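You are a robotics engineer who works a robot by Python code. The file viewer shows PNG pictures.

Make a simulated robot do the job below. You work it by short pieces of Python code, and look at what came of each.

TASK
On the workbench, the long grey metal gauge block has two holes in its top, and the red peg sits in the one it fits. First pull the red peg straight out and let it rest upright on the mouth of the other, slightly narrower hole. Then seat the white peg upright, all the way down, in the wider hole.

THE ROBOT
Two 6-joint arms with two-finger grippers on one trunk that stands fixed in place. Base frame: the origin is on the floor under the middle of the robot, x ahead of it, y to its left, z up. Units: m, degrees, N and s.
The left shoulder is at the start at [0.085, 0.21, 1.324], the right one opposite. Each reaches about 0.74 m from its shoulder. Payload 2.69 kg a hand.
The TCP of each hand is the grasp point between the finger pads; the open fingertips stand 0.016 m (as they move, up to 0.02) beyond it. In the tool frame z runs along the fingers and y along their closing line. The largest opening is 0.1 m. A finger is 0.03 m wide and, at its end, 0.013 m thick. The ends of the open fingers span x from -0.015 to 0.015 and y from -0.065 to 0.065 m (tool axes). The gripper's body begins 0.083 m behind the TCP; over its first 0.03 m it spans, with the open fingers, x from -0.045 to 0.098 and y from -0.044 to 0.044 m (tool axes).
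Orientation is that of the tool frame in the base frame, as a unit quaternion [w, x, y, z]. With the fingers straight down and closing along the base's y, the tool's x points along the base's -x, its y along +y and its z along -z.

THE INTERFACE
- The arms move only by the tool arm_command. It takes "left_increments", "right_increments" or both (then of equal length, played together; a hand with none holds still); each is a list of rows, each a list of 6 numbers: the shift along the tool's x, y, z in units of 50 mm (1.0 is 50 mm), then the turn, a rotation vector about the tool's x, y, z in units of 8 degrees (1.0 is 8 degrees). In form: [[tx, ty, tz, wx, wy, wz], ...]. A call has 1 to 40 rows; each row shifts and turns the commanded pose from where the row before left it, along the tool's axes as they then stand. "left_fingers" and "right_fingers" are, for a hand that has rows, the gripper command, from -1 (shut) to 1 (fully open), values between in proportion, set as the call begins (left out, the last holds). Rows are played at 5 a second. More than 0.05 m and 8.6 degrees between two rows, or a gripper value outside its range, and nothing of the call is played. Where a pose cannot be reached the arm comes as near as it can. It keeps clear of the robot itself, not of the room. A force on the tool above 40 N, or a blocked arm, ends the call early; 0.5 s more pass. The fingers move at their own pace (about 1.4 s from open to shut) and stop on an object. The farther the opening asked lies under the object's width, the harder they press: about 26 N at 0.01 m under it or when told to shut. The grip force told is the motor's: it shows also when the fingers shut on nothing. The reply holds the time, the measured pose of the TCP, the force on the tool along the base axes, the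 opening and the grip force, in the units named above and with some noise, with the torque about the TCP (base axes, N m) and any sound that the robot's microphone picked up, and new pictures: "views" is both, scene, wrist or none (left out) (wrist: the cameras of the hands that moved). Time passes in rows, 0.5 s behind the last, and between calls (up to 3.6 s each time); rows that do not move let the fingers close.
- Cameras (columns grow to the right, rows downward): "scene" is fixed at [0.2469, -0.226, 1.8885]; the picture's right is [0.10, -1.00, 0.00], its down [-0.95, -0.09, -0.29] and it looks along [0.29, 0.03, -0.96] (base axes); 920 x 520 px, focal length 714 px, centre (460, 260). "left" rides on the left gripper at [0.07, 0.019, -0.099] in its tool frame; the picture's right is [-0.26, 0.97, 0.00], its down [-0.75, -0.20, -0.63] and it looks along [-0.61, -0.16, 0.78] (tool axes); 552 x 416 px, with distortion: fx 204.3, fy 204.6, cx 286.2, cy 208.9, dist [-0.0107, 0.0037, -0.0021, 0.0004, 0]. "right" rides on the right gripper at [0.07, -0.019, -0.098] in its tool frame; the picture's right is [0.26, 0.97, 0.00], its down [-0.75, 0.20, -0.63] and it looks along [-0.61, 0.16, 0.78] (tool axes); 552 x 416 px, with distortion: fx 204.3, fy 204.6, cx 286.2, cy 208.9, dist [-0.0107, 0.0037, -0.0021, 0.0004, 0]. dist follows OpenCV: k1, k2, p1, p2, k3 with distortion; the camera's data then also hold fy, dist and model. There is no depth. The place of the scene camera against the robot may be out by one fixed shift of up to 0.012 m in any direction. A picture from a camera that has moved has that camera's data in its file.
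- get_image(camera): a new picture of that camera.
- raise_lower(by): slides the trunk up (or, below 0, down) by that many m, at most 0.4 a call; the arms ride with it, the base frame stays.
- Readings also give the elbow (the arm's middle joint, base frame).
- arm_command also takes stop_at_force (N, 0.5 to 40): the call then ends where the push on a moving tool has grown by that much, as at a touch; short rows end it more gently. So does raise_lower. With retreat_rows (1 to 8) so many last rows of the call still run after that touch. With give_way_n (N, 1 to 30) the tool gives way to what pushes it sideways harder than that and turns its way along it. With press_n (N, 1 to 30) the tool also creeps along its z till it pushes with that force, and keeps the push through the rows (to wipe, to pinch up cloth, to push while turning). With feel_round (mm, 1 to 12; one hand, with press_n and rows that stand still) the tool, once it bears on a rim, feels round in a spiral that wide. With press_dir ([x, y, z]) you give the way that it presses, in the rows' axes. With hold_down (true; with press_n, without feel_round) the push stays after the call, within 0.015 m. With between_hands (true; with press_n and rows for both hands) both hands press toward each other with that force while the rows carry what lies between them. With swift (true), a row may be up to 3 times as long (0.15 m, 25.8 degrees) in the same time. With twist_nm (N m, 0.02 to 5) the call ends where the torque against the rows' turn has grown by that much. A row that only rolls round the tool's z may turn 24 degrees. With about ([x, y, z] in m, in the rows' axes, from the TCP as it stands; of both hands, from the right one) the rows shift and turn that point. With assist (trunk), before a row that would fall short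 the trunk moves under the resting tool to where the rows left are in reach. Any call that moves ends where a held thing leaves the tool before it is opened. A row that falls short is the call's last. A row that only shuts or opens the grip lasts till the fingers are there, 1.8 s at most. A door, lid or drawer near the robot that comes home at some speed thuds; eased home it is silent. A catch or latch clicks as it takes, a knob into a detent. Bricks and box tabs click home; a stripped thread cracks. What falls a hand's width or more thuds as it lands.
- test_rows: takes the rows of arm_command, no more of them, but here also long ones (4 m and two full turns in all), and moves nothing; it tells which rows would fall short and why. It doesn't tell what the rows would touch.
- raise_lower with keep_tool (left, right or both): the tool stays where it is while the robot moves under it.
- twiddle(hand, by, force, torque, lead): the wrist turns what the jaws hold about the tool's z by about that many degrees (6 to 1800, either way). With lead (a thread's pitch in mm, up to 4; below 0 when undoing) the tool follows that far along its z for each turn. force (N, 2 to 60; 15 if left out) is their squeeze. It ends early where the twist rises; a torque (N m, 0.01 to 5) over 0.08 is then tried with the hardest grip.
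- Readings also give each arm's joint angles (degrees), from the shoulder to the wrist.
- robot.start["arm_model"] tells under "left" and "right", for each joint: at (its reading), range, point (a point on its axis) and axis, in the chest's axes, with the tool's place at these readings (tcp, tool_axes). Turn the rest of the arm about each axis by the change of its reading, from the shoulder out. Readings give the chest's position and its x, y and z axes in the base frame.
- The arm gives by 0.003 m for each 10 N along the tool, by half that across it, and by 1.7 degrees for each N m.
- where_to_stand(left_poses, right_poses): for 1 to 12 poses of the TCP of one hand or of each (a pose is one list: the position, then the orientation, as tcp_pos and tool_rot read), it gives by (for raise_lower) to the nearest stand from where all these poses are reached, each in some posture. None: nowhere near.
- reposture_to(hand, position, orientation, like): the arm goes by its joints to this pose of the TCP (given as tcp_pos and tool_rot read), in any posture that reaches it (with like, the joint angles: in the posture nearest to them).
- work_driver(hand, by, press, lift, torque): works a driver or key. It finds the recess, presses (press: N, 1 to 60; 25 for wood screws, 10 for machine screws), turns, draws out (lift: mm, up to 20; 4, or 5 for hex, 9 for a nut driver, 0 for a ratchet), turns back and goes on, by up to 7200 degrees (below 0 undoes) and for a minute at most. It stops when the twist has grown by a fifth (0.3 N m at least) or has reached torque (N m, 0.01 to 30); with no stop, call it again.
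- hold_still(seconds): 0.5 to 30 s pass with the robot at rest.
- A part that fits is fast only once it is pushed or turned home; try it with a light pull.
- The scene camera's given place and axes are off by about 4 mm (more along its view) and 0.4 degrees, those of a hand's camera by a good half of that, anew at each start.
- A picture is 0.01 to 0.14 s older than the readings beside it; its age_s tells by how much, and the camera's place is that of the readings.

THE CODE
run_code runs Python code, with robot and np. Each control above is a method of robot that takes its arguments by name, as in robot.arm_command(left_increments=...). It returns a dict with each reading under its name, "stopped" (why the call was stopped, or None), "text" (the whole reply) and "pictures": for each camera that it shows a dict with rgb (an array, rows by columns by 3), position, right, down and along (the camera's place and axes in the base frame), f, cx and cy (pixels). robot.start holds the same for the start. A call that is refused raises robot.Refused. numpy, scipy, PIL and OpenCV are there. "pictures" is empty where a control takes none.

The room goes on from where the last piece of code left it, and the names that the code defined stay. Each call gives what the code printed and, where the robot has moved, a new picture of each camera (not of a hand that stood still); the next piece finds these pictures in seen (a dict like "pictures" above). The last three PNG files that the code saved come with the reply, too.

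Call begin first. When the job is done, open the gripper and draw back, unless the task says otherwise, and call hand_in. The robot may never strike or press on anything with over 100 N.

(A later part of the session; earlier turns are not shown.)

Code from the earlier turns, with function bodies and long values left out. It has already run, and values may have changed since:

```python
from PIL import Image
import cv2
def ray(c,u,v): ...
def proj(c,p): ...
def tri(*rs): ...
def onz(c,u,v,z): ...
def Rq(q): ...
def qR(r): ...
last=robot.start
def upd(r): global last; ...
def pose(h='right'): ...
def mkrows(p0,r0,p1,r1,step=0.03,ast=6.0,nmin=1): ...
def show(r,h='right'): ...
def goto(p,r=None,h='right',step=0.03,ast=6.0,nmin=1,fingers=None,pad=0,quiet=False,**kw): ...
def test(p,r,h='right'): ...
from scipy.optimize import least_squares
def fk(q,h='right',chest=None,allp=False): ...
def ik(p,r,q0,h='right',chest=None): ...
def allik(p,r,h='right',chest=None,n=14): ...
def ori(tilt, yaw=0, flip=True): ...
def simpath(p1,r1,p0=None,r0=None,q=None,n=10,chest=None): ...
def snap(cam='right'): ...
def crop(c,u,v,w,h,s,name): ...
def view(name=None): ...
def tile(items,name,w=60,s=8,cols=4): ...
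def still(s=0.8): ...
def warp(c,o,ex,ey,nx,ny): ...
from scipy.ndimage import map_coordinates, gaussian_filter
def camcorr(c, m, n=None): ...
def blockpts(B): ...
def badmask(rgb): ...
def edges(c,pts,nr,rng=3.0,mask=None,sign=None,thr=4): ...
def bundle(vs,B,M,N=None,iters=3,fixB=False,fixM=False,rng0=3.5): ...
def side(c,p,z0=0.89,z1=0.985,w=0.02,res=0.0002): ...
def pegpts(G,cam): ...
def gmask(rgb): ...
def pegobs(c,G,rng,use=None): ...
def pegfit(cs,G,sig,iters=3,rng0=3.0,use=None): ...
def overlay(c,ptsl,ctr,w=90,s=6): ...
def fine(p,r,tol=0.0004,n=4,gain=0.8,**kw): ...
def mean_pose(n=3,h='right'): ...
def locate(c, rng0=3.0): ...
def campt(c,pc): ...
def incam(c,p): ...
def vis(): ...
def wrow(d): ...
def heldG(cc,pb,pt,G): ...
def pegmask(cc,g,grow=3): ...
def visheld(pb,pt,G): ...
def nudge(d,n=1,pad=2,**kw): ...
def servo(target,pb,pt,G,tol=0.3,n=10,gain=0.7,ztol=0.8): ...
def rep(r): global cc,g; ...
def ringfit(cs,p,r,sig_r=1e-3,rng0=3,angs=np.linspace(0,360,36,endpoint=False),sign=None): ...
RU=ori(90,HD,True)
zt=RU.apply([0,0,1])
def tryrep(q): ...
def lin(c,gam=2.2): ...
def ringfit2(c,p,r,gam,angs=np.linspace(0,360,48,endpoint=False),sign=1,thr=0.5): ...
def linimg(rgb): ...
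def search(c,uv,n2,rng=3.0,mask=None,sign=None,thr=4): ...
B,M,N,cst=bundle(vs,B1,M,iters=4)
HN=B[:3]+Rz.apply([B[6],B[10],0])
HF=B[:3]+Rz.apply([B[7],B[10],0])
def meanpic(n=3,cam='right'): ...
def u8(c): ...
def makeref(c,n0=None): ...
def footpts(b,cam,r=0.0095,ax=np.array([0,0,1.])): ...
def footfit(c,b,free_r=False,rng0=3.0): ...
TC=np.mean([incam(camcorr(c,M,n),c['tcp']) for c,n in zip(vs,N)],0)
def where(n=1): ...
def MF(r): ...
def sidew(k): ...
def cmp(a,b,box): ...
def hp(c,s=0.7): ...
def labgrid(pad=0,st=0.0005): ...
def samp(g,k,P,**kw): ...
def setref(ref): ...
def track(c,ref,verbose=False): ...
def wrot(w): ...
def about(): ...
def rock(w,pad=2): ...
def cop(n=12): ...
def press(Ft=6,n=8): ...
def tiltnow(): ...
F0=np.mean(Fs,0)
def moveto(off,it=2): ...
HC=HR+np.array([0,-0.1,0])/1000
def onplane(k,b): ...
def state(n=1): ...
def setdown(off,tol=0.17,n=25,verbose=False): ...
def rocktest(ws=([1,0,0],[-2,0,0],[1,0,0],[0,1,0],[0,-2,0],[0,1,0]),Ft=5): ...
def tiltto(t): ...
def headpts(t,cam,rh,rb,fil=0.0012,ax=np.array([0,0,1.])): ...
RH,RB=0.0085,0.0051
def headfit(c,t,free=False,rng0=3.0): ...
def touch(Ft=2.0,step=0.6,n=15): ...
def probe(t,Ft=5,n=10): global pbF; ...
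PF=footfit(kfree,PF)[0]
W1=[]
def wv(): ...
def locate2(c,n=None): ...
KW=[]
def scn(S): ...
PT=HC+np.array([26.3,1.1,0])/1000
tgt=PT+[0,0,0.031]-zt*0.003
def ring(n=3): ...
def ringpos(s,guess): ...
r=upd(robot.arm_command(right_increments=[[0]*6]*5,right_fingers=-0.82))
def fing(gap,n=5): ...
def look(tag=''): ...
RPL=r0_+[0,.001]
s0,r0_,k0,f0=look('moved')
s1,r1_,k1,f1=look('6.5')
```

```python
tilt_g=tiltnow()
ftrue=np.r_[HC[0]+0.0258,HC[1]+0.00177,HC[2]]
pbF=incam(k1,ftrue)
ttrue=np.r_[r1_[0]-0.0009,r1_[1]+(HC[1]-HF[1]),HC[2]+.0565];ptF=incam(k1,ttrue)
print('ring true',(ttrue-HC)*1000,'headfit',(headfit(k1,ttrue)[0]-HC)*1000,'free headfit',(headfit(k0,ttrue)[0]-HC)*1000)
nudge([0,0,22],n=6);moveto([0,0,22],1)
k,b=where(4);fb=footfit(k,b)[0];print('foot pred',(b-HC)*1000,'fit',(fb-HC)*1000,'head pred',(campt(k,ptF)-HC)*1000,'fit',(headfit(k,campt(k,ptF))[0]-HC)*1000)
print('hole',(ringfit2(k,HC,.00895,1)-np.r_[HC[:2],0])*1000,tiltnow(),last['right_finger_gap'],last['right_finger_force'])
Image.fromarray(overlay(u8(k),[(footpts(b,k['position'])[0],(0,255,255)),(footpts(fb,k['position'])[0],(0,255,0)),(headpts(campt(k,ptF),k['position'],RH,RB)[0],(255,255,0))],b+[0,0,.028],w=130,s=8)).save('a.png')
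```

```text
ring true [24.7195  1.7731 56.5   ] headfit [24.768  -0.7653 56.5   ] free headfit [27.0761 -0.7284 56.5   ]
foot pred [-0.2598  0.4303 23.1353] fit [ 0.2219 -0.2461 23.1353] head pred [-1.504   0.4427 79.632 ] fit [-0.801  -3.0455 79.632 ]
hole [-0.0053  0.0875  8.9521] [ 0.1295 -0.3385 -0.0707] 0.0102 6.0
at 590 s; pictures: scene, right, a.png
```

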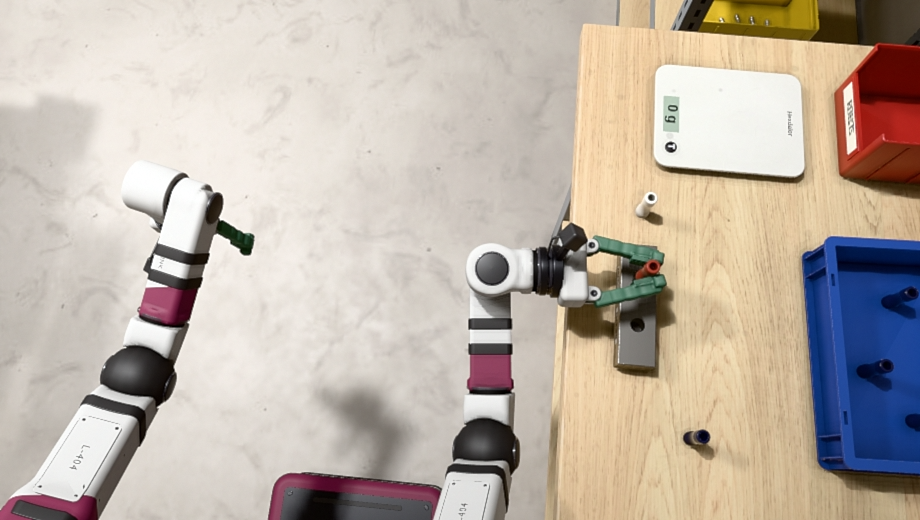

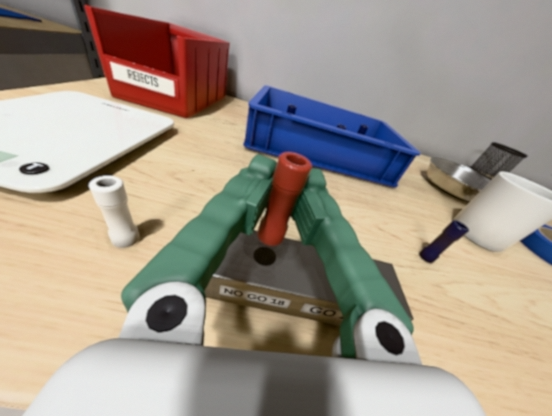

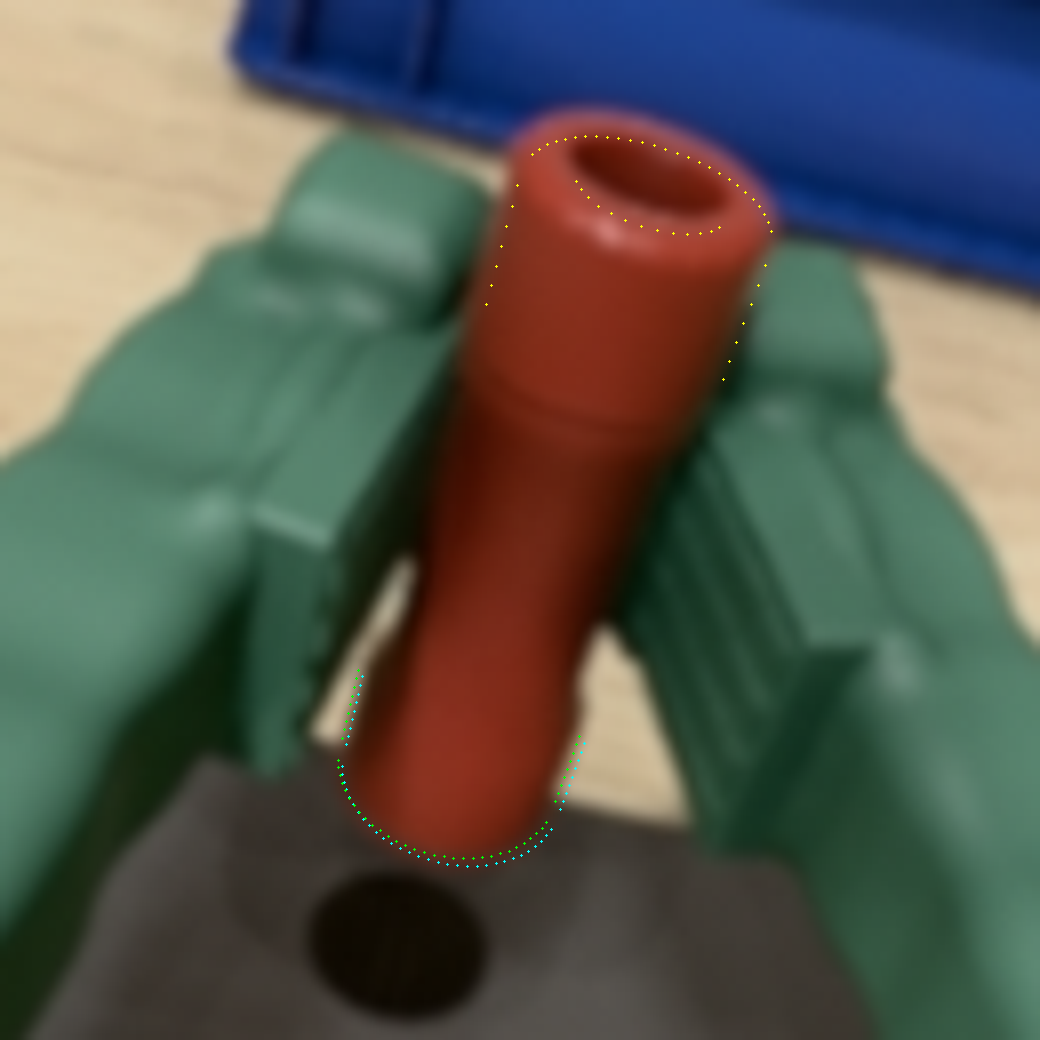

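```python
pbF=incam(k,b+np.array([0.45,0,0])/1000)
tiltto([0.1,1.2]);moveto([0,0.3,3],2)
def setdown(off,tol=0.2,n=20,verbose=False):
    off=np.array(off,float)
    for i in range(n):
        Fz=MF(last)[2]-F0[2] if 'right_mean force' in last else 0
        k,d,dp=state()
        touch=Fz>0.9
        cur=dp[:2] if (touch or d[2]<0.3) else d[:2]
        e=off-cur;ok=np.linalg.norm(e)<tol
        if verbose:print('  ',np.round(d,2),np.round(dp[:2],2),round(Fz,2))
        if touch and ok:break
        if touch: dz=0.3 if Fz>2.2 else 0
        else: dz=-float(np.clip(d[2]*0.6,0.3,1.0))
        nudge([e[0]*.5,e[1]*.5,dz],pad=4)
    print('set',i,'d',np.round(d,2),'plane',np.round(dp[:2],2),'Fz',round(Fz,2),'tilt',np.round(tiltnow(),2))
    return k,d,dp
k,d,dp=setdown([0,0.2],verbose=True)
RPL=HF[:2]+[.0006,0]
s2,r2_,k2_,f2=look('on hole');print('foot fit - pred',(f2-onplane(k2_,campt(k2_,pbF)))*1000)
```

```text
[0.07 0.87 3.38] [-0.26 -2.47] -0.02
   [-0.85  0.64  2.09] [-1.05 -1.41] -0.16
   [ 0.52 -0.3   1.99] [ 0.33 -2.26] -0.22
   [ 0.68 -0.3   0.69] [ 0.62 -0.98] -0.02
   [0.01 0.51 0.08] [0.   0.42] -0.25
   [-0.    0.44  0.05] [-0.01  0.4 ] 0.0
   [-0.42 -0.29 -0.64] [-0.36  0.34] 0.12
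   [-0.24 -0.26 -0.88] [-0.16  0.61] 0.44
   [-0.26 -0.24 -1.  ] [-0.17  0.74] 2.54
   [ 0.35 -0.16 -0.79] [0.42 0.62] 1.01
   [ 0.37 -0.71 -0.92] [0.46 0.2 ] 0.96
   [ 0.29 -0.74 -1.03] [0.39 0.28] 0.95
   [ 0.29 -0.73 -1.01] [0.39 0.27] 0.8
   [ 0.29 -0.74 -1.01] [0.39 0.26] 0.4
   [-0.13 -0.68 -0.82] [-0.05  0.13] 1.59
set 14 d [-0.13 -0.68 -0.82] plane [-0.05  0.13] Fz 1.59 tilt [-0.04  1.03 -0.19]
on hole ring [ 0.61 -0.34] foot [-0.12 -0.77] tcp [ 0.04 -2.34 30.14] tilt [-0.04  1.03 -0.19] gap 0.0097 5.2
foot fit - pred [-0.0701 -0.9033  0.    ]
at 609 s; pictures: scene, right
```

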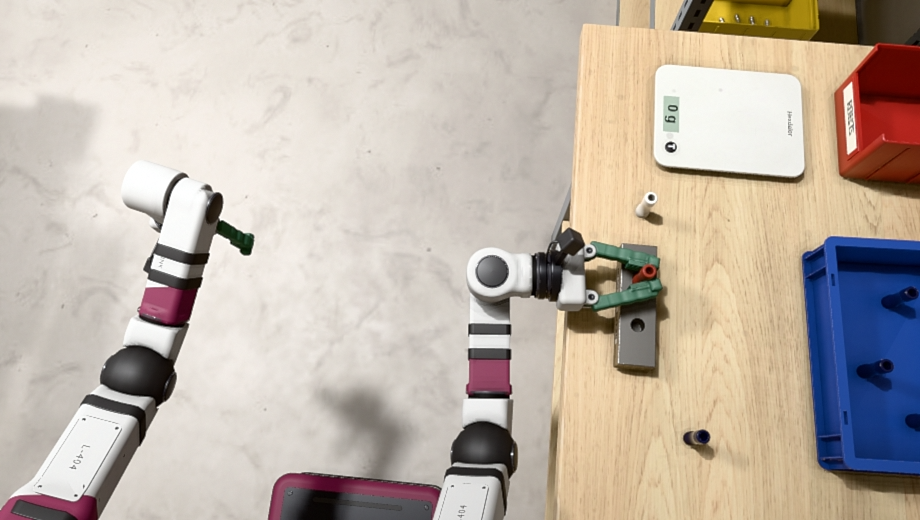

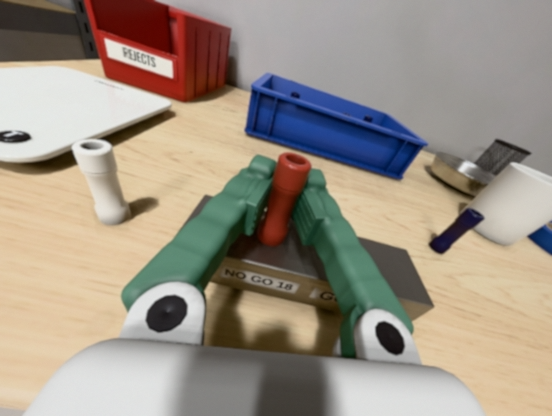

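```python
WP=np.array([0.632,-0.4445])
def depth3(k,u,v):
    o,d=ray(k,u,v);W=B[5]/2;L=B[4]/2
    p=o+d*(B[1]+W-o[1])/d[1]
    if abs(p[0]-B[0])<L and 0.902<p[2]<B[2]:return p
    p=o+d*(B[2]-o[2])/d[2]
    if d[2]<0 and abs(p[0]-B[0])<L+.002 and abs(p[1]-B[1])<W+.002:return p
    for c_,r_ in ((WP,.014),(np.array([0.315,-0.513]),.016)):
        t=((c_-o[:2])@d[:2])/(d[:2]@d[:2]);p=o+d*t
        if np.linalg.norm(p[:2]-c_)<r_ and 0.9<p[2]<0.965:return p
    p=o+d*(0.902-o[2])/d[2]
    if d[2]<0 and p[1]>-0.68:return p
    return o+d*(-0.72-o[1])/d[1]
def g8(c):
    g=np.log(gaussian_filter(c['rgb'].astype(float).mean(2),0.6)+10);g=g-gaussian_filter(g,4)
    return np.clip(128+g*200,0,255).astype(np.uint8)
def localref(k):
    f=k['rgb'].astype(float);m=(f[...,1]>f[...,0]*1.25+4)&(f[...,1]>f[...,2]*.9)
    m=m.astype(np.uint8);m[280:]=1;m[145:255,250:315]=1
    m=cv2.dilate(m,np.ones((15,15),np.uint8));m[262:290,226:322]=0
    ft_=cv2.goodFeaturesToTrack(g8(k),160,0.03,5,mask=(1-m)*255,blockSize=5)
    P=np.array([depth3(k,*p[0]) for p in ft_])
    return dict(k=k,ft=ft_,P=P,g=g8(k))
def ltrack(c,L):
    p1,st,_=cv2.calcOpticalFlowPyrLK(L['g'],g8(c),L['ft'],None,winSize=(11,11),maxLevel=2,criteria=(3,40,0.003))
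    ok=st[:,0]>0;base=dict(L['k']);base['rgb']=c['rgb']
    def f(x):
        r=((proj(camcorr(base,x),L['P'][ok])-p1[ok,0])/0.12).ravel();return np.sign(r)*np.sqrt(np.log1p(r*r))
    x=least_squares(lambda x:(proj(camcorr(base,x),L['P'][ok])-p1[ok,0]).ravel(),np.zeros(6),x_scale=1e-3,loss='soft_l1',f_scale=.3).x
    x=least_squares(f,x,x_scale=1e-3).x
    return camcorr(base,x)
kL,_=where(5);LR=localref(kL);print(len(LR['P']))
bL=campt(kL,pbF);axL=np.stack([kL['right'],kL['down'],kL['along']])@np.array([0,0,1.])
def lstate(n=2):
    k=ltrack(meanpic(n),LR);ax=np.stack([k['right'],k['down'],k['along']],1)@axL
    return k,(campt(k,pbF)-bL)*1000,np.degrees(ax[:2])
print([np.round(np.r_[lstate()[1:]],3) for i in range(3)])
im=u8(kL)['rgb'].copy()
for p in LR['ft']:cv2.circle(im,tuple(map(int,p[0])),1,(255,0,255),-1)
Image.fromarray(im).resize((1104,832)).save('a.png')
def ltouch(off,Ft=1.0):
    nudge([0,0,1.3],pad=1)
    for i in range(12):
        k,d,t=lstate(1);e=np.array(off)-d[:2]
        Fz=MF(last)[2]-F0[2] if 'right_mean force' in last else 0
        if i>0 and Fz>Ft:break
        nudge([e[0]*.6,e[1]*.6,-0.4 if np.linalg.norm(e)<0.6 else 0],pad=4)
    k,d,t=lstate(3);F=MF(still(1))-F0
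    rp=ringpos(ring(2),np.r_[HF[:2]+d[:2]/1000+[.0006,-.0003],0])
    print(off,'d',np.round(d,2),'lean',np.round(t,2),'F',np.round(F,1),'ring',np.round((rp-HF[:2])*1000,2),last['right_finger_gap']);return d
for off in ([0,1.5],[0,0],[0,-1.5],[0,0]):ltouch(off)
```

```text
153
[array([ 0.001, -0.001, -0.001, -0.   ,  0.   ]), array([ 0.001, -0.002,  0.002,  0.001,  0.   ]), array([ 0.001, -0.002,  0.001,  0.001, -0.   ])]
[0, 1.5] d [-0.17  1.11  0.22] lean [-0.04  0.05] F [ 0.2 -0.4  2.8] ring [0.36 0.49] 0.0097
[0, 0] d [-0.27  0.69  0.16] lean [-0.04  0.04] F [ 0.3 -0.6  2.6] ring [0.3  0.23] 0.0097
[0, -1.5] d [-0.59 -1.16 -0.03] lean [-0.05  0.05] F [1.6 0.2 2.6] ring [-0.25 -1.91] 0.0097
[0, 0] d [-0.53  0.64  0.04] lean [-0.03  0.09] F [ 0.8 -0.5  2.7] ring [-0.05  0.17] 0.0097
at 644 s; pictures: scene, right, a.png
```

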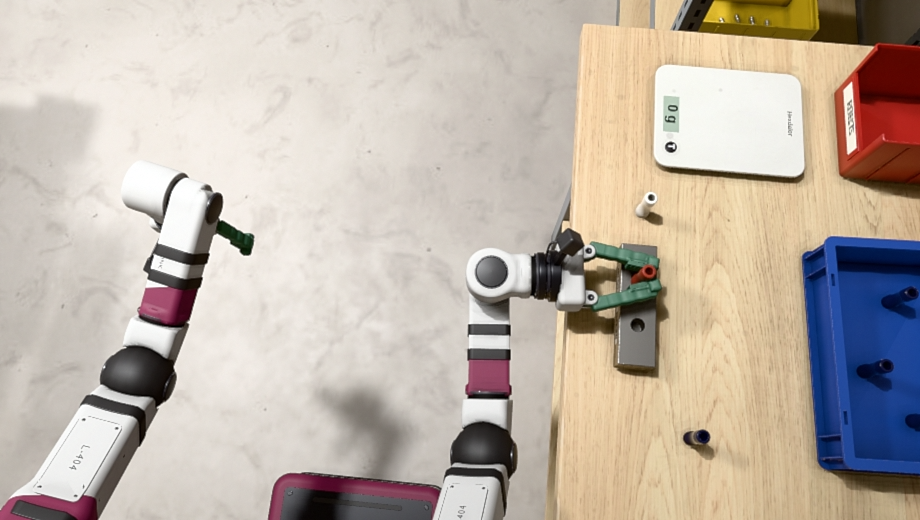

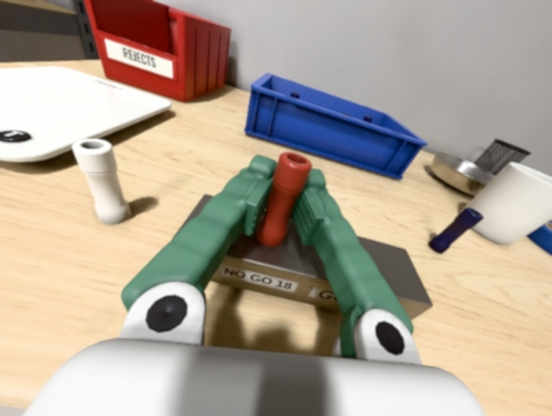

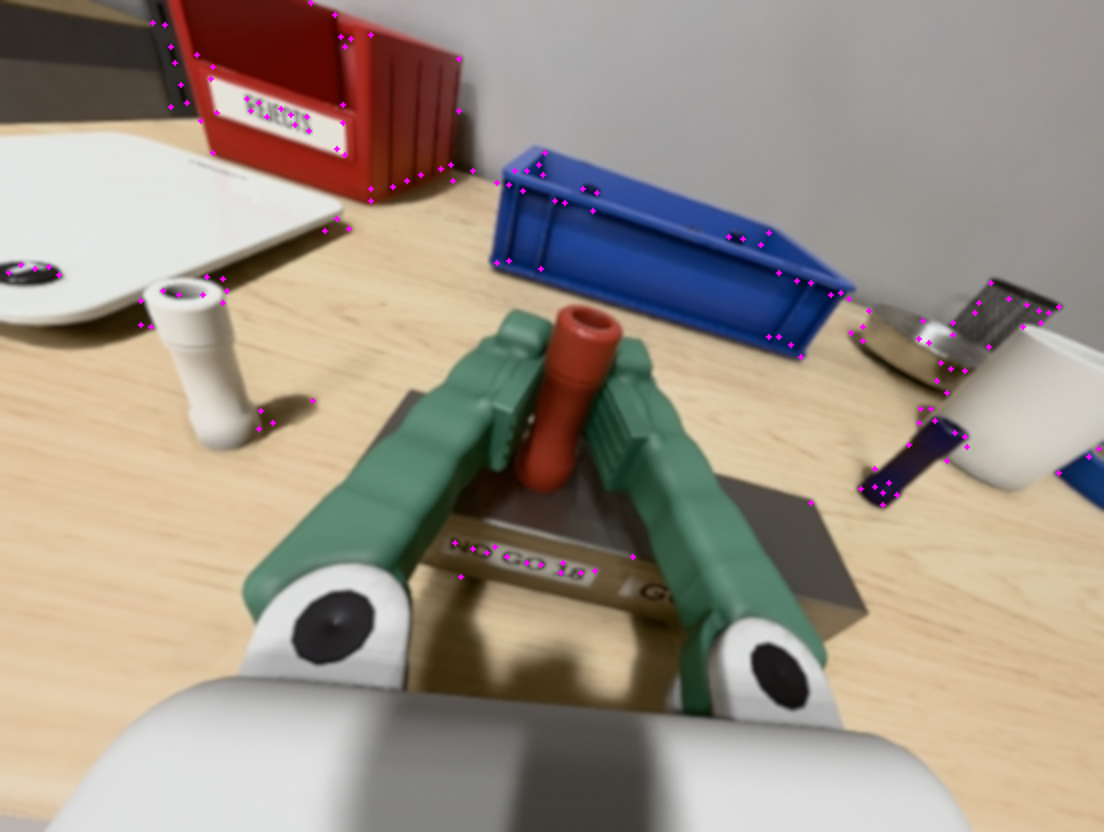

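```python
def patchshift(a,b,box):
    u0,v0,u1,v1=box
    def pre(c):
        f=gaussian_filter(c['rgb'].astype(np.float32),(.6,.6,0));return np.log(f[...,0]+10).astype(np.float32)
    A=pre(a)[v0:v1,u0:u1];w=np.array([[1,0,u0],[0,1,v0]],np.float32)
    try:_,w=cv2.findTransformECC(A,pre(b),w,cv2.MOTION_TRANSLATION,(3,100,1e-6),None,1)
    except cv2.error:return np.array([np.nan,np.nan])
    return w[:,2]-[u0,v0]
HEAD=(280,156,307,192);FOOT=(260,226,286,250)
LOG=[]
def ltouch(off,Ft=0.9):
    nudge([0,0,1.5],pad=1)
    k,d,t=lstate(1);e=np.array(off)-d[:2]
    nudge([e[0],e[1],0],pad=1)
    for i in range(12):
        k,d,t=lstate(1);e=np.array(off)-d[:2]
        r=nudge([e[0]*.4,e[1]*.4,-0.45],pad=4)
        if MF(r)[2]-F0[2]>Ft:break
    k,d,t=lstate(2);F=MF(last)-F0
    rp=(ringpos(ring(2),np.r_[HF[:2]+d[:2]/1000+[.0006,-.0003],0])-HF[:2])*1000
    hs=patchshift(kL,k,HEAD);fs=patchshift(kL,k,FOOT)
    LOG.append(np.r_[d,t,F,rp,hs,fs])
    print('d',np.round(d,2),'lean',np.round(t,2),'F',np.round(F,1),'ring',np.round(rp,2),'head',np.round(hs,2),'foot',np.round(fs,2),last['right_finger_gap'])
for off in ([0,3],[0,-3],[3,0],[-3,0],[0,0],[0.7,-0.5],[0.7,0.7]):ltouch(off)
```

```text
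d [-0.86  2.81  0.08] lean [0.02 0.05] F [ 1.1 -0.3  2.8] ring [-0.33  2.11] head [ 0.73 -0.77] foot [-0.7   0.82] 0.0097
d [-0.25 -2.32  0.23] lean [-0.05  0.07] F [0.1 0.1 2.6] ring [ 0.41 -2.86] head [ 0.6  -0.69] foot [-0.02  0.32] 0.0097
d [ 2.5  -0.05  0.02] lean [-0.04  0.09] F [-0.2 -0.1  2.8] ring [ 3.06 -0.31] head [ 0.58 -0.55] foot [-0.26  0.48] 0.0097
d [-3.24  1.2  -0.01] lean [0.   0.07] F [ 0.5 -0.3  2.5] ring [-2.57  1.22] head [ 0.47 -0.36] foot [0.13 0.14] 0.0097
d [-0.16  0.2  -0.12] lean [-0.05  0.04] F [ 0.2 -0.7  2.8] ring [0.47 0.29] head [ 0.53 -0.37] foot [0.11 0.28] 0.0097
d [ 0.35 -0.06 -0.41] lean [-0.01  0.01] F [-0.5 -0.6  2. ] ring [1.   0.34] head [ 0.38 -0.05] foot [ 0.2  -0.17] 0.0097
d [-0.05  0.68 -0.07] lean [-0.06  0.02] F [ 0.7 -0.5  2.4] ring [0.45 0.9 ] head [ 0.62 -0.14] foot [-0.16 -0.2 ] 0.0097
at 678 s; pictures: scene
```

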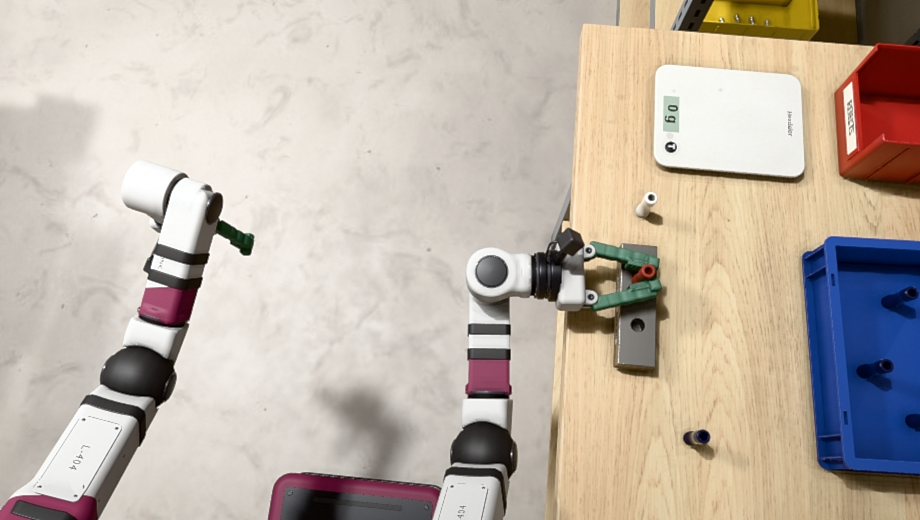

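```python
RL=(r2_-HF[:2])*1000
def measure(n=2,tag=''):
    k,d,t=lstate(n);F=MF(last)-F0
    rp=(ringpos(ring(n),np.r_[HF[:2]+d[:2]/1000+[.0006,0],0])-HF[:2])*1000
    hs=patchshift(kL,k,HEAD);fs=patchshift(kL,k,FOOT)
    zt_=d[2]
    for i in range(3):
        top=rp-RL-zt_*np.array([0.29,-0.22])
        sl=top-d[:2]-t*0.99
        dz=(0.8*sl[1]-hs[1])/1.75;zt_=d[2]+dz
    foot=d[:2]+[-0.7*fs[0],(fs[1]+1.05*dz)/1.03]
    print(tag,'d',np.round(d,2),'F',np.round(F,1),'top',np.round(top,2),'foot',np.round(foot,2),'height',round(zt_,2),'slip',np.round(sl,2),round(dz,2))
    return dict(k=k,d=d,top=top,foot=foot,h=zt_,F=F,rp=rp)
def ltouch(off,Ft=0.9):
    nudge([0,0,1.5],pad=1)
    k,d,t=lstate(1);e=np.array(off)-d[:2]
    nudge([e[0],e[1],0],pad=1)
    for i in range(12):
        k,d,t=lstate(1);e=np.array(off)-d[:2]
        r=nudge([e[0]*.4,e[1]*.4,-0.45],pad=4)
        if MF(r)[2]-F0[2]>Ft:break
    return measure()
MS=[ltouch(off) for off in ([0.6,-0.5],[1.2,-0.2],[0.4,-1.0],[0.4,-0.3],[0.5,-0.3])]
```

```text
d [ 0.83 -0.3  -0.2 ] F [-0.1 -0.4  2.7] top [0.89 0.15] foot [0.68 0.63] height 0.27 slip [0.12 0.37] 0.47
 d [ 0.64 -0.24 -0.35] F [0.3 0.2 2.3] top [ 0.41 -0.07] foot [0.99 1.04] height 0.25 slip [-0.18  0.14] 0.6
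 d [ 0.27 -0.43 -0.41] F [ 0.3 -0.4  2.4] top [-0.09  0.26] foot [0.62 0.27] height 0.21 slip [-0.28  0.63] 0.62
 d [ 0.43  0.22 -0.52] F [-0.7 -0.6  1.2] top [0.55 1.43] foot [0.19 0.07] height -0.0 slip [0.11 1.2 ] 0.51
 d [ 0.35  0.1  -0.76] F [-0.9 -0.   2.4] top [0.41 1.51] foot [ 0.06 -0.29] height -0.26 slip [0.08 1.38] 0.5
at 702 s; pictures: scene
```

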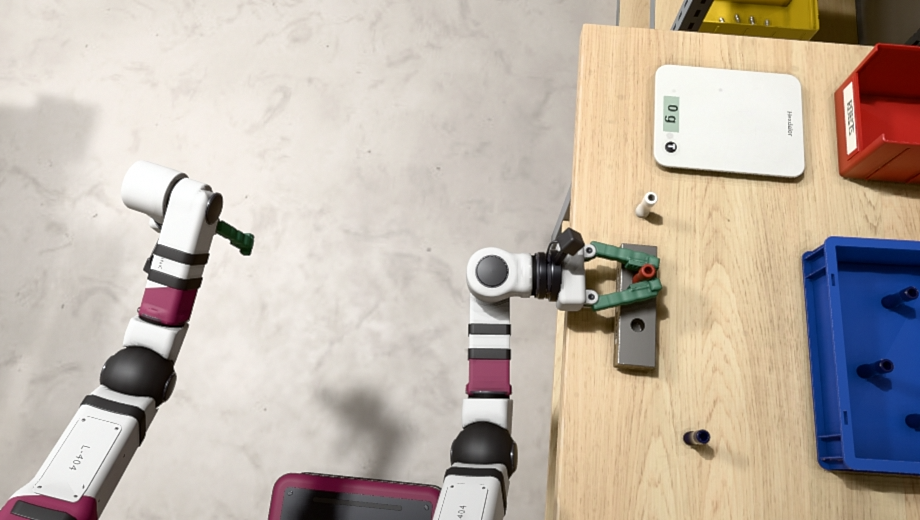

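```python
for i in range(7):
    Fz=MF(last)[2]-F0[2]
    nudge([0,-0.3,float(np.clip(-(2.5-Fz)*0.12,-0.3,0.2))],pad=4)
    m=measure()
    if m['top'][1]-m['foot'][1]<0.7 or m['top'][1]<-0.3:break
```

```text
d [ 0.25  0.09 -0.81] F [-0.5 -0.4  1.9] top [0.36 1.46] foot [-0.05 -0.27] height -0.31 slip [0.08 1.36] 0.49
 d [ 0.26  0.09 -0.8 ] F [-0.4  0.   0.9] top [0.41 1.49] foot [-0.02 -0.25] height -0.3 slip [0.11 1.39] 0.5
 d [ 0.23  0.07 -0.85] F [-0.  -0.1  2.8] top [0.25 1.52] foot [-0.06 -0.31] height -0.35 slip [0.07 1.38] 0.5
 d [ 0.33 -0.29 -0.9 ] F [0.  0.4 3. ] top [0.42 0.92] foot [-0.02 -0.08] height -0.33 slip [0.12 1.15] 0.58
 d [ 0.33 -0.4  -0.91] F [0.  0.5 3. ] top [0.42 0.75] foot [ 0.03 -0.08] height -0.29 slip [0.12 1.1 ] 0.62
 d [ 0.46 -1.22 -0.87] F [0.  0.4 0.7] top [ 0.62 -0.55] foot [0.2  0.01] height -0.16 slip [0.14 0.67] 0.72
at 709 s; pictures: scene
```

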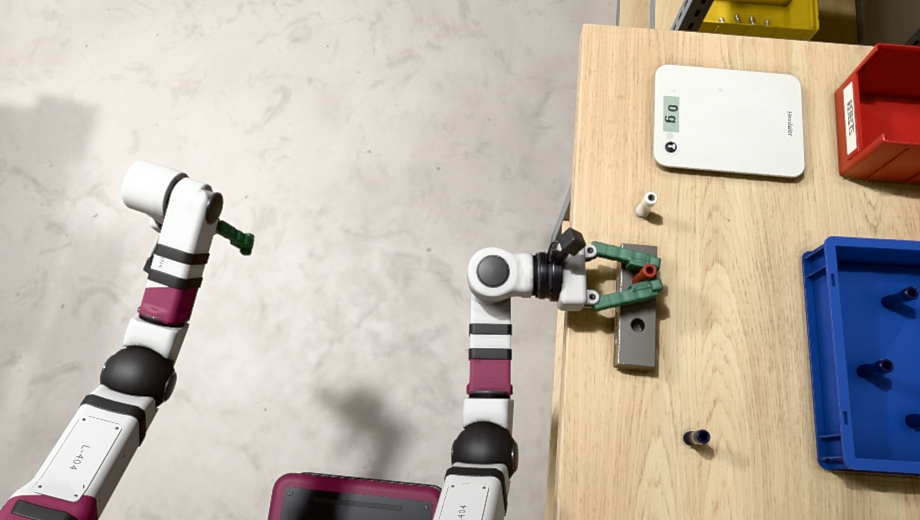

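```python
for i in range(12):
    Fz=MF(last)[2]-F0[2]
    e=np.array([-0.05,0.15])-m['top']
    if i>0 and np.linalg.norm(e)<0.3 and 1.0<Fz<3.5:break
    nudge([np.clip(e[0]*.3,-.2,.2),np.clip(e[1]*.3,-.2,.2),float(np.clip(-(2.3-Fz)*0.12,-0.3,0.2))],pad=4)
    m=measure()
print(last['right_finger_gap'],last['right_finger_force'])
```

```text
d [ 0.45 -1.24 -0.88] F [-0.4  0.4  0.4] top [ 0.61 -0.56] foot [0.22 0.02] height -0.14 slip [0.12 0.68] 0.73
 d [ 0.09 -1.15 -1.01] F [ 1.5 -0.3  2.7] top [-0.04 -0.42] foot [-0.    0.07] height -0.28 slip [-0.08  0.65] 0.73
 d [ 0.17 -1.14 -1.05] F [0.3 0.1 0.5] top [ 0.13 -0.46] foot [0.1  0.08] height -0.32 slip [-0.07  0.67] 0.74
 d [-0.14 -1.09 -1.09] F [ 1.3 -0.7  3.2] top [-0.44 -0.29] foot [ 0.1  -0.06] height -0.29 slip [-0.24  0.72] 0.8
 d [-0.13 -1.12 -1.13] F [0.2 0.3 0.9] top [-0.34 -0.41] foot [ 0.15 -0.13] height -0.33 slip [-0.23  0.7 ] 0.81
 d [-0.09 -1.12 -1.14] F [ 0.  -0.2  2.7] top [-0.39 -0.3 ] foot [ 0.14 -0.11] height -0.3 slip [-0.26  0.75] 0.84
 d [-0.09 -1.11 -1.14] F [ 0.1 -0.6  3. ] top [-0.35 -0.27] foot [ 0.13 -0.08] height -0.3 slip [-0.22  0.77] 0.84
 d [ 0.35 -0.52 -1.28] F [-0.1 -1.   2.6] top [0.47 0.81] foot [-0.02 -0.01] height -0.37 slip [0.14 1.27] 0.9
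 d [ 0.35 -0.51 -1.27] F [ 0.1 -0.6  2.7] top [0.48 0.82] foot [-0.04 -0.08] height -0.38 slip [0.15 1.27] 0.89
 d [ 0.35 -0.49 -1.28] F [ 0.  -0.4  2.8] top [0.44 0.85] foot [-0.08 -0.09] height -0.39 slip [0.11 1.27] 0.89
 d [-0.03 -0.36 -1.33] F [ 1.2 -0.7  3.4] top [-0.05  1.1 ] foot [-0.19 -0.28] height -0.42 slip [0.03 1.39] 0.91
 d [-0.32 -0.84 -1.32] F [1.3 0.4 1.4] top [-0.5  0.5] foot [-0.14 -0.22] height -0.22 slip [-0.2   1.32] 1.1
0.0084 3.8
at 722 s; pictures: scene
```

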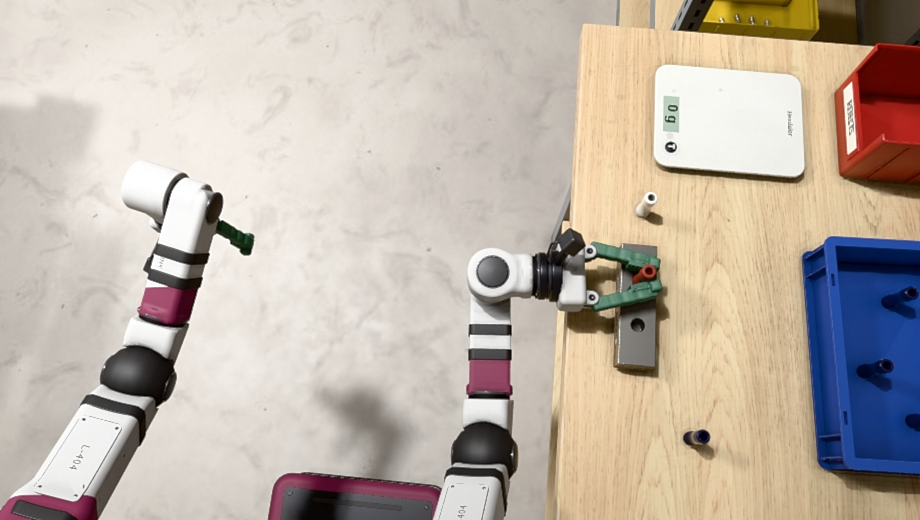

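```python
for i in range(8):
    F=MF(last)-F0
    e=np.array([-0.05,0.1])-m['top']
    if np.abs(e).max()<0.5 and 0.5<F[2]<3.2 and np.abs(F[:2]).max()<0.8:break
    nudge([np.clip(e[0]*.3,-.15,.15),np.clip(e[1]*.3,-.15,.15),float(np.clip(-(1.8-F[2])*0.1,-0.2,0.2))],pad=4)
    m=measure()
F=MF(last)-F0
if np.abs(np.array([-0.05,0.1])-m['top']).max()<0.7 and m['h']<-0.15:
    r=fing(0.0102,4);show(r);print(r['text'].split('chest axes')[-1])
    for i in range(3):
        m=measure(tag='released');still(1.0)
```

```text
d [-0.28 -0.85 -1.34] F [0.2 0.3 0.4] top [-0.49  0.44] foot [-0.12 -0.18] height -0.25 slip [-0.24  1.29] 1.08
 d [-0.23 -0.85 -1.38] F [-0.1  0.3  0.5] top [-0.43  0.47] foot [-0.06 -0.22] height -0.29 slip [-0.24  1.31] 1.09
t 725.7 stopped None pos [0.5192, -0.4423, 0.9616] rot [0.483, 0.526, -0.473, 0.516] F [-0.1, 0.5, -0.8] T [-0.03, -0.01, -0.01] gap 0.0106 gf 0.1 J [35.9, 11.8, 0.0, 60.7, -77.0, -89.6, -96.8]
: [[1.0, 0.0, -0.0002], [0.0, 1.0, 0.0], [0.0002, 0.0, 1.0]]
released d [ 0.13 -0.85 -1.76] F [ 0.1 -0.1  0.5] top [-0.31  0.45] foot [ 0.2  -0.39] height -0.49 slip [-0.51  1.3 ] 1.26
released d [ 0.16 -0.86 -1.75] F [-0.   0.   0.1] top [-0.29  0.44] foot [ 0.21 -0.41] height -0.52 slip [-0.52  1.29] 1.22
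released d [ 0.14 -0.87 -1.75] F [-0.3  0.2  0.2] top [-0.3   0.44] foot [ 0.22 -0.39] height -0.52 slip [-0.51  1.3 ] 1.24
at 729 s; pictures: scene
```

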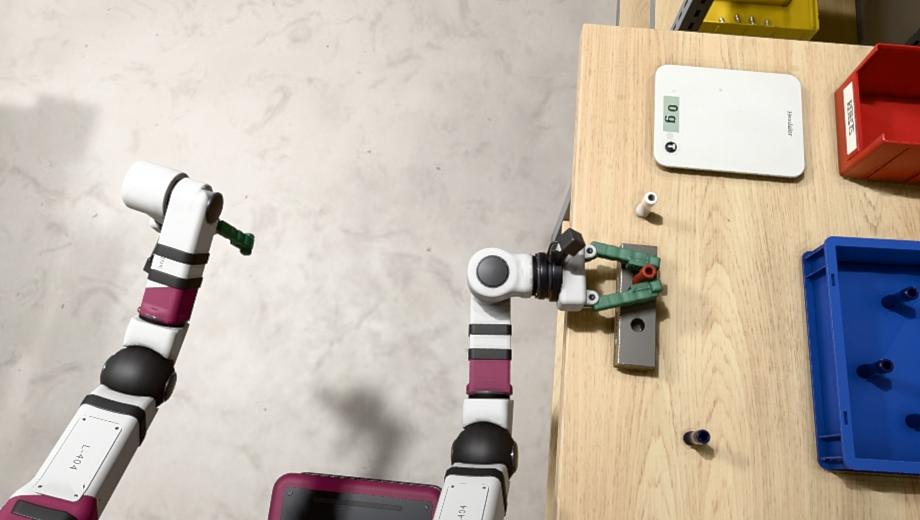

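```python
def rchk(tag):
    rp=(ringpos(ring(3),np.r_[HF[:2]+[.0002,.0002],0])-HF[:2])*1000;print(tag,last['time_s'],np.round(rp,2),last['right_finger_gap']);return rp
ra=rchk('start');still(10);rb=rchk('10 s')
for gp in (0.014,0.02,0.03,0.045):
    if np.linalg.norm(rb-ra)>0.5:break
    fing(gp,4);still(3);rb=rchk('open')
```

```text
start 728.7 [0.17 0.21] 0.0106
10 s 738.7 [0.14 0.21] 0.0106
open 742.7 [0.15 0.21] 0.0136
open 746.9 [0.15 0.24] 0.0198
open 751.3 [0.18 0.21] 0.0296
open 755.7 [0.2 0.2] 0.0448
at 756 s; pictures: scene, right
```

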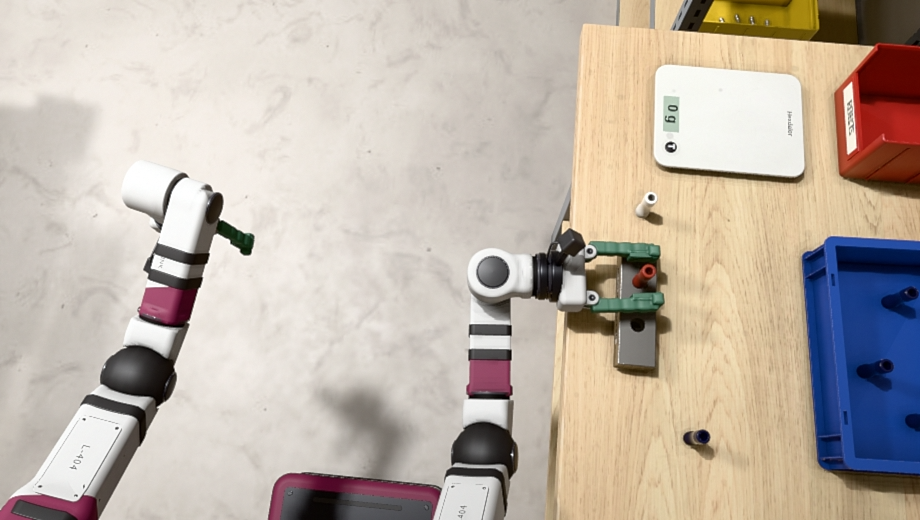

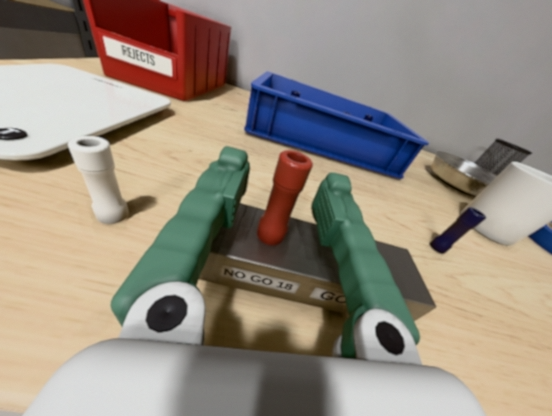

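```python
p0,r0=pose()
goto(p0-zt*0.05,r0,step=0.005,stop_at_force=4,quiet=True)
goto(p0-zt*0.10+[0,0,0.02],RU,step=0.01,pad=1,fingers=0.3);rchk('backed out')
Sred=ring(3)
wtop=tri(ray(KW[2],*[91.5,234]),ray(KW[0],0,0))[0] if False else None
ks=scn(meanpic(3,'scene'));wb=ringfit2(ks,onz(ks,650.5,198.5,0.959),.0053,1);print('white by scene',wb*1000)
q=last['right_joint angles']
for dz in (-0.2,-0.15):
  ch=np.array([0,0,1.319+dz])
  for hd in (-60,-68,-75):
    qq,e=ik(np.array([0.632,-0.4445,0.953]),ori(88,hd),q,chest=ch);pts=fk(qq,chest=ch,allp=True)[2];print(dz,hd,'pick',np.round(qq),round(e,2),'elbow',pts[3],'wrist',pts[5])
  for hd in (-85,-92):
    for z in (0.955,1.0):
      qq,e=ik(np.r_[HN[:2],z],ori(88,hd),q,chest=ch);pts=fk(qq,chest=ch,allp=True)[2];print(dz,hd,'hole',np.round(qq),round(e,2),'elbow',pts[3],'wrist',pts[5])
```

```text
t 760.1 stopped None pos [0.5115, -0.342, 0.9812] rot [0.479, 0.523, -0.477, 0.519] F [0.4, 0.2, 0.8] T [-0.01, 0.01, -0.02] gap 0.0643 gf 0.1 J [38.2, -1.1, 0.0, 64.9, -88.5, -96.6, -101.5]
backed out 760.1 [0.15 0.18] 0.0643
white by scene [ 636.3651 -448.2045    5.039 ]
-0.2 -60 pick [ 42.  16.   0.  48. -72. -61. -90.] 0.0 elbow [ 0.2936 -0.2613  0.9332] wrist [ 0.5295 -0.2671  0.9601]
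-0.2 -68 pick [ 49.  15.   0.  34. -75. -68. -83.] 0.0 elbow [ 0.3179 -0.2479  0.9598] wrist [ 0.5552 -0.2546  0.9601]
-0.2 -75 pick [ 59.  14.   0.  13. -77. -73. -72.] 0.0 elbow [ 0.3462 -0.232   1.0042] wrist [ 0.5789 -0.2466  0.9601]
-0.2 -85 hole [  25.   10.    0.   81.  -77.  -91. -105.] 0.0 elbow [ 0.222  -0.2507  0.8735] wrist [ 0.4416 -0.2351  0.9621]
-0.2 -85 hole [  28.   12.    0.   87.  -76.  -94. -114.] 0.0 elbow [ 0.2391 -0.2569  0.8852] wrist [ 0.4416 -0.2351  1.0071]
-0.2 -92 hole [  29.   11.    0.   73.  -78.  -98. -101.] 0.0 elbow [ 0.2423 -0.2502  0.8862] wrist [ 0.4666 -0.2344  0.9621]
-0.2 -92 hole [  32.   13.    0.   79.  -77. -100. -110.] 0.0 elbow [ 0.2569 -0.2565  0.8981] wrist [ 0.4666 -0.2344  1.0071]
-0.15 -60 pick [ 42.  15.   0.  36. -80. -58. -76.] 0.0 elbow [ 0.2934 -0.2574  0.982 ] wrist [ 0.5295 -0.2671  0.9601]
-0.15 -68 pick [ 51.  14.   0.  17. -82. -66. -67.] 0.0 elbow [ 0.3262 -0.2407  1.0204] wrist [ 0.5552 -0.2546  0.9601]
-0.15 -75 pick [ 59.  13.   0.   2. -81. -69. -60.] 1.03 elbow [ 0.3461 -0.228   1.0534] wrist [ 0.5658 -0.248   0.9661]
-0.15 -85 hole [ 22.   8.   0.  73. -79. -89. -94.] 0.0 elbow [ 0.2091 -0.2448  0.9156] wrist [ 0.4416 -0.2351  0.9621]
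-0.15 -85 hole [  24.   10.    0.   80.  -77.  -91. -104.] 0.0 elbow [ 0.2204 -0.25    0.9225] wrist [ 0.4416 -0.2351  1.0071]
-0.15 -92 hole [ 27.   9.   0.  65. -78. -96. -91.] 0.0 elbow [ 0.2319 -0.2438  0.9284] wrist [ 0.4666 -0.2344  0.9621]
-0.15 -92 hole [  29.   11.    0.   73.  -78.  -98. -100.] 0.0 elbow [ 0.2409 -0.2495  0.9352] wrist [ 0.4666 -0.2344  1.0071]
at 760 s; pictures: scene, right
```

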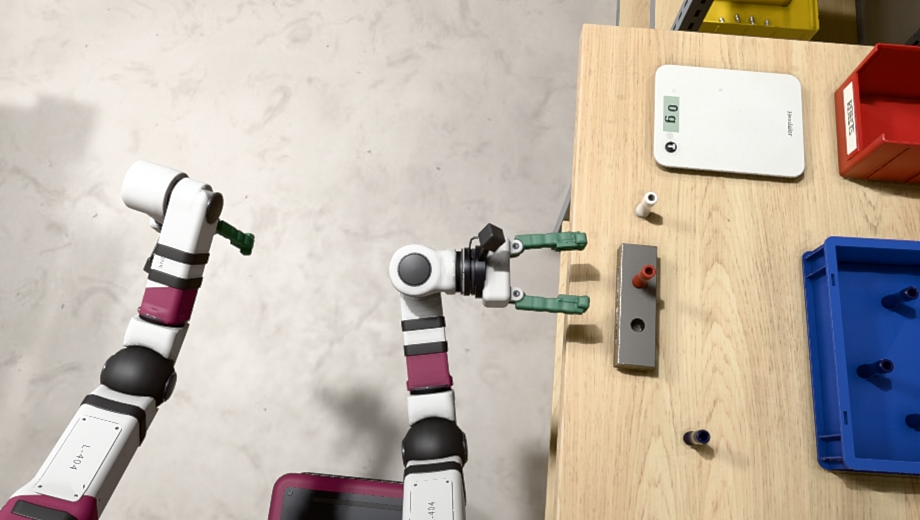

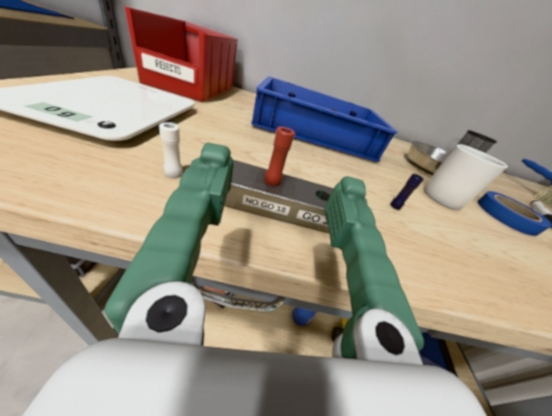

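```python
RW=ori(88,-66);zw=RW.apply([0,0,1])
WP3=np.array([0.6335,-0.4465,0.953])
goto(WP3-zw*0.11+[0,0,0.025],RW,step=0.012,fingers=0.0,stop_at_force=6,quiet=True)
goto(WP3-zw*0.05+[0,0,0.02],RW,step=0.008,pad=2,stop_at_force=4)
still();cw1=meanpic(3);crop(u8(cw1),0,0,552,416,2,'a.png')
```

```text
t 766.5 stopped None pos [0.6143, -0.4004, 0.9747] rot [0.379, 0.602, -0.391, 0.584] F [-0.3, -0.2, 0.5] T [-0.01, -0.03, 0.02] gap 0.0496 gf 0.0 J [43.6, 9.6, 0.0, 52.4, -74.9, -72.6, -95.3]
at 767 s; pictures: scene, right, a.png
```

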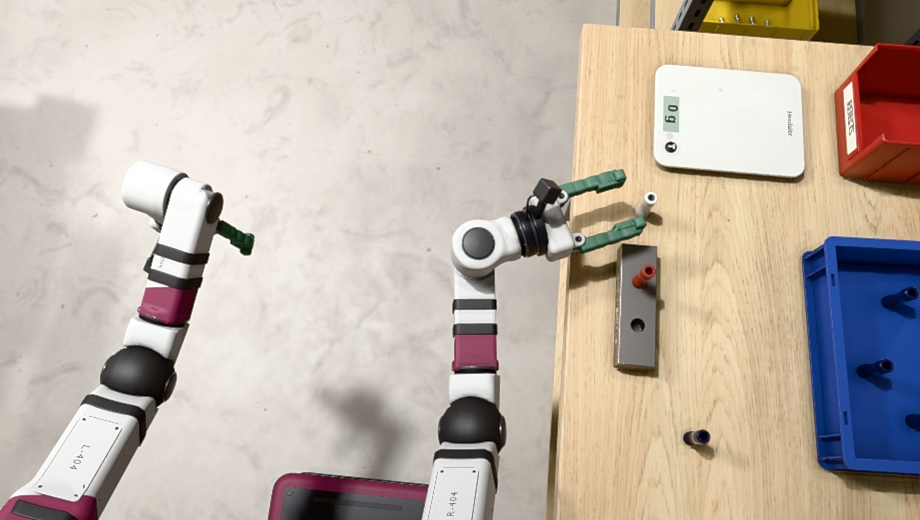

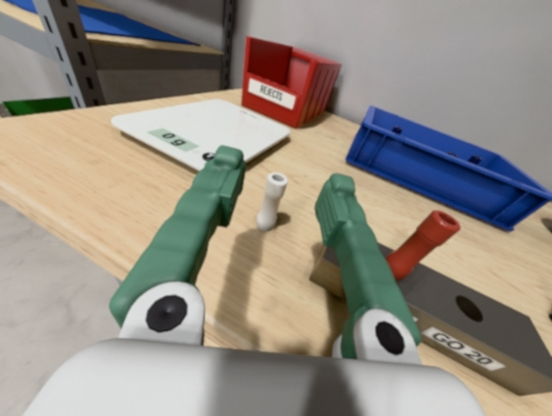

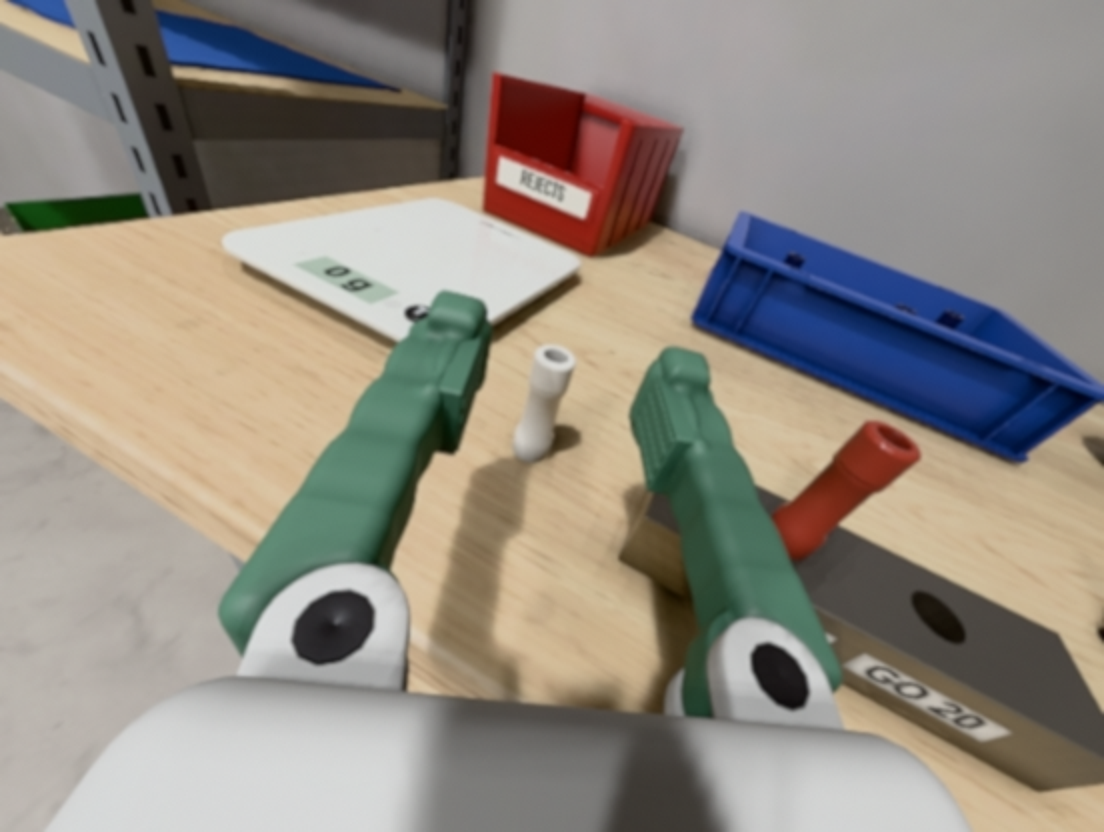

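```python
def borepx(c,u,v,w=4):
    g=(c['rgb'].astype(float).mean(2)/255)**2.2
    for i in range(3):
        ui,vi=int(round(u)),int(round(v));p=g[vi-w:vi+w+1,ui-w-2:ui+w+3]
        wt=np.clip(np.percentile(p,85)*.7-p,0,None)
        yy,xx=np.mgrid[vi-w:vi+w+1,ui-w-2:ui+w+3];u,v=(wt*xx).sum()/wt.sum(),(wt*yy).sum()/wt.sum()
    return u,v
kw1,n=locate2(cw1);print(n[:3]*1000)
k3w,_=locate2(W1[3])
rs=[ray(kw1,*borepx(kw1,277.5,178,3)),ray(KW[2],*borepx(KW[2],91,234,6)),ray(k3w,*borepx(k3w,41,211,5)),ray(kL,*borepx(kL,93,145,3))]
wt,e=tri(*rs);print(wt*1000,np.array(e)*1000)
for o,d in rs: print((o+d*(0.9593-o[2])/d[2])*1000)
print('foot',footfit(kw1,np.r_[wt[:2],0.902])[0]*1000,'tcp vis',campt(kw1,TC)*1000,last['right_tcp_pos'])
```

```text
[ 0.8552 -1.6627 -0.0567]
[ 635.4562 -447.2085  957.954 ] [0.9019 0.8294 0.4994 1.2569]
[ 635.3356 -446.7546  959.3   ]
[ 633.626 -447.268  959.3  ]
[ 633.6607 -447.1392  959.3   ]
[ 634.2561 -444.2807  959.3   ]
foot [ 634.4476 -448.1725  902.    ] tcp vis [ 613.4911 -402.4448  976.6786] [0.614, -0.4002, 0.9746]
at 767 s; pictures: none, as the robot has not moved
```

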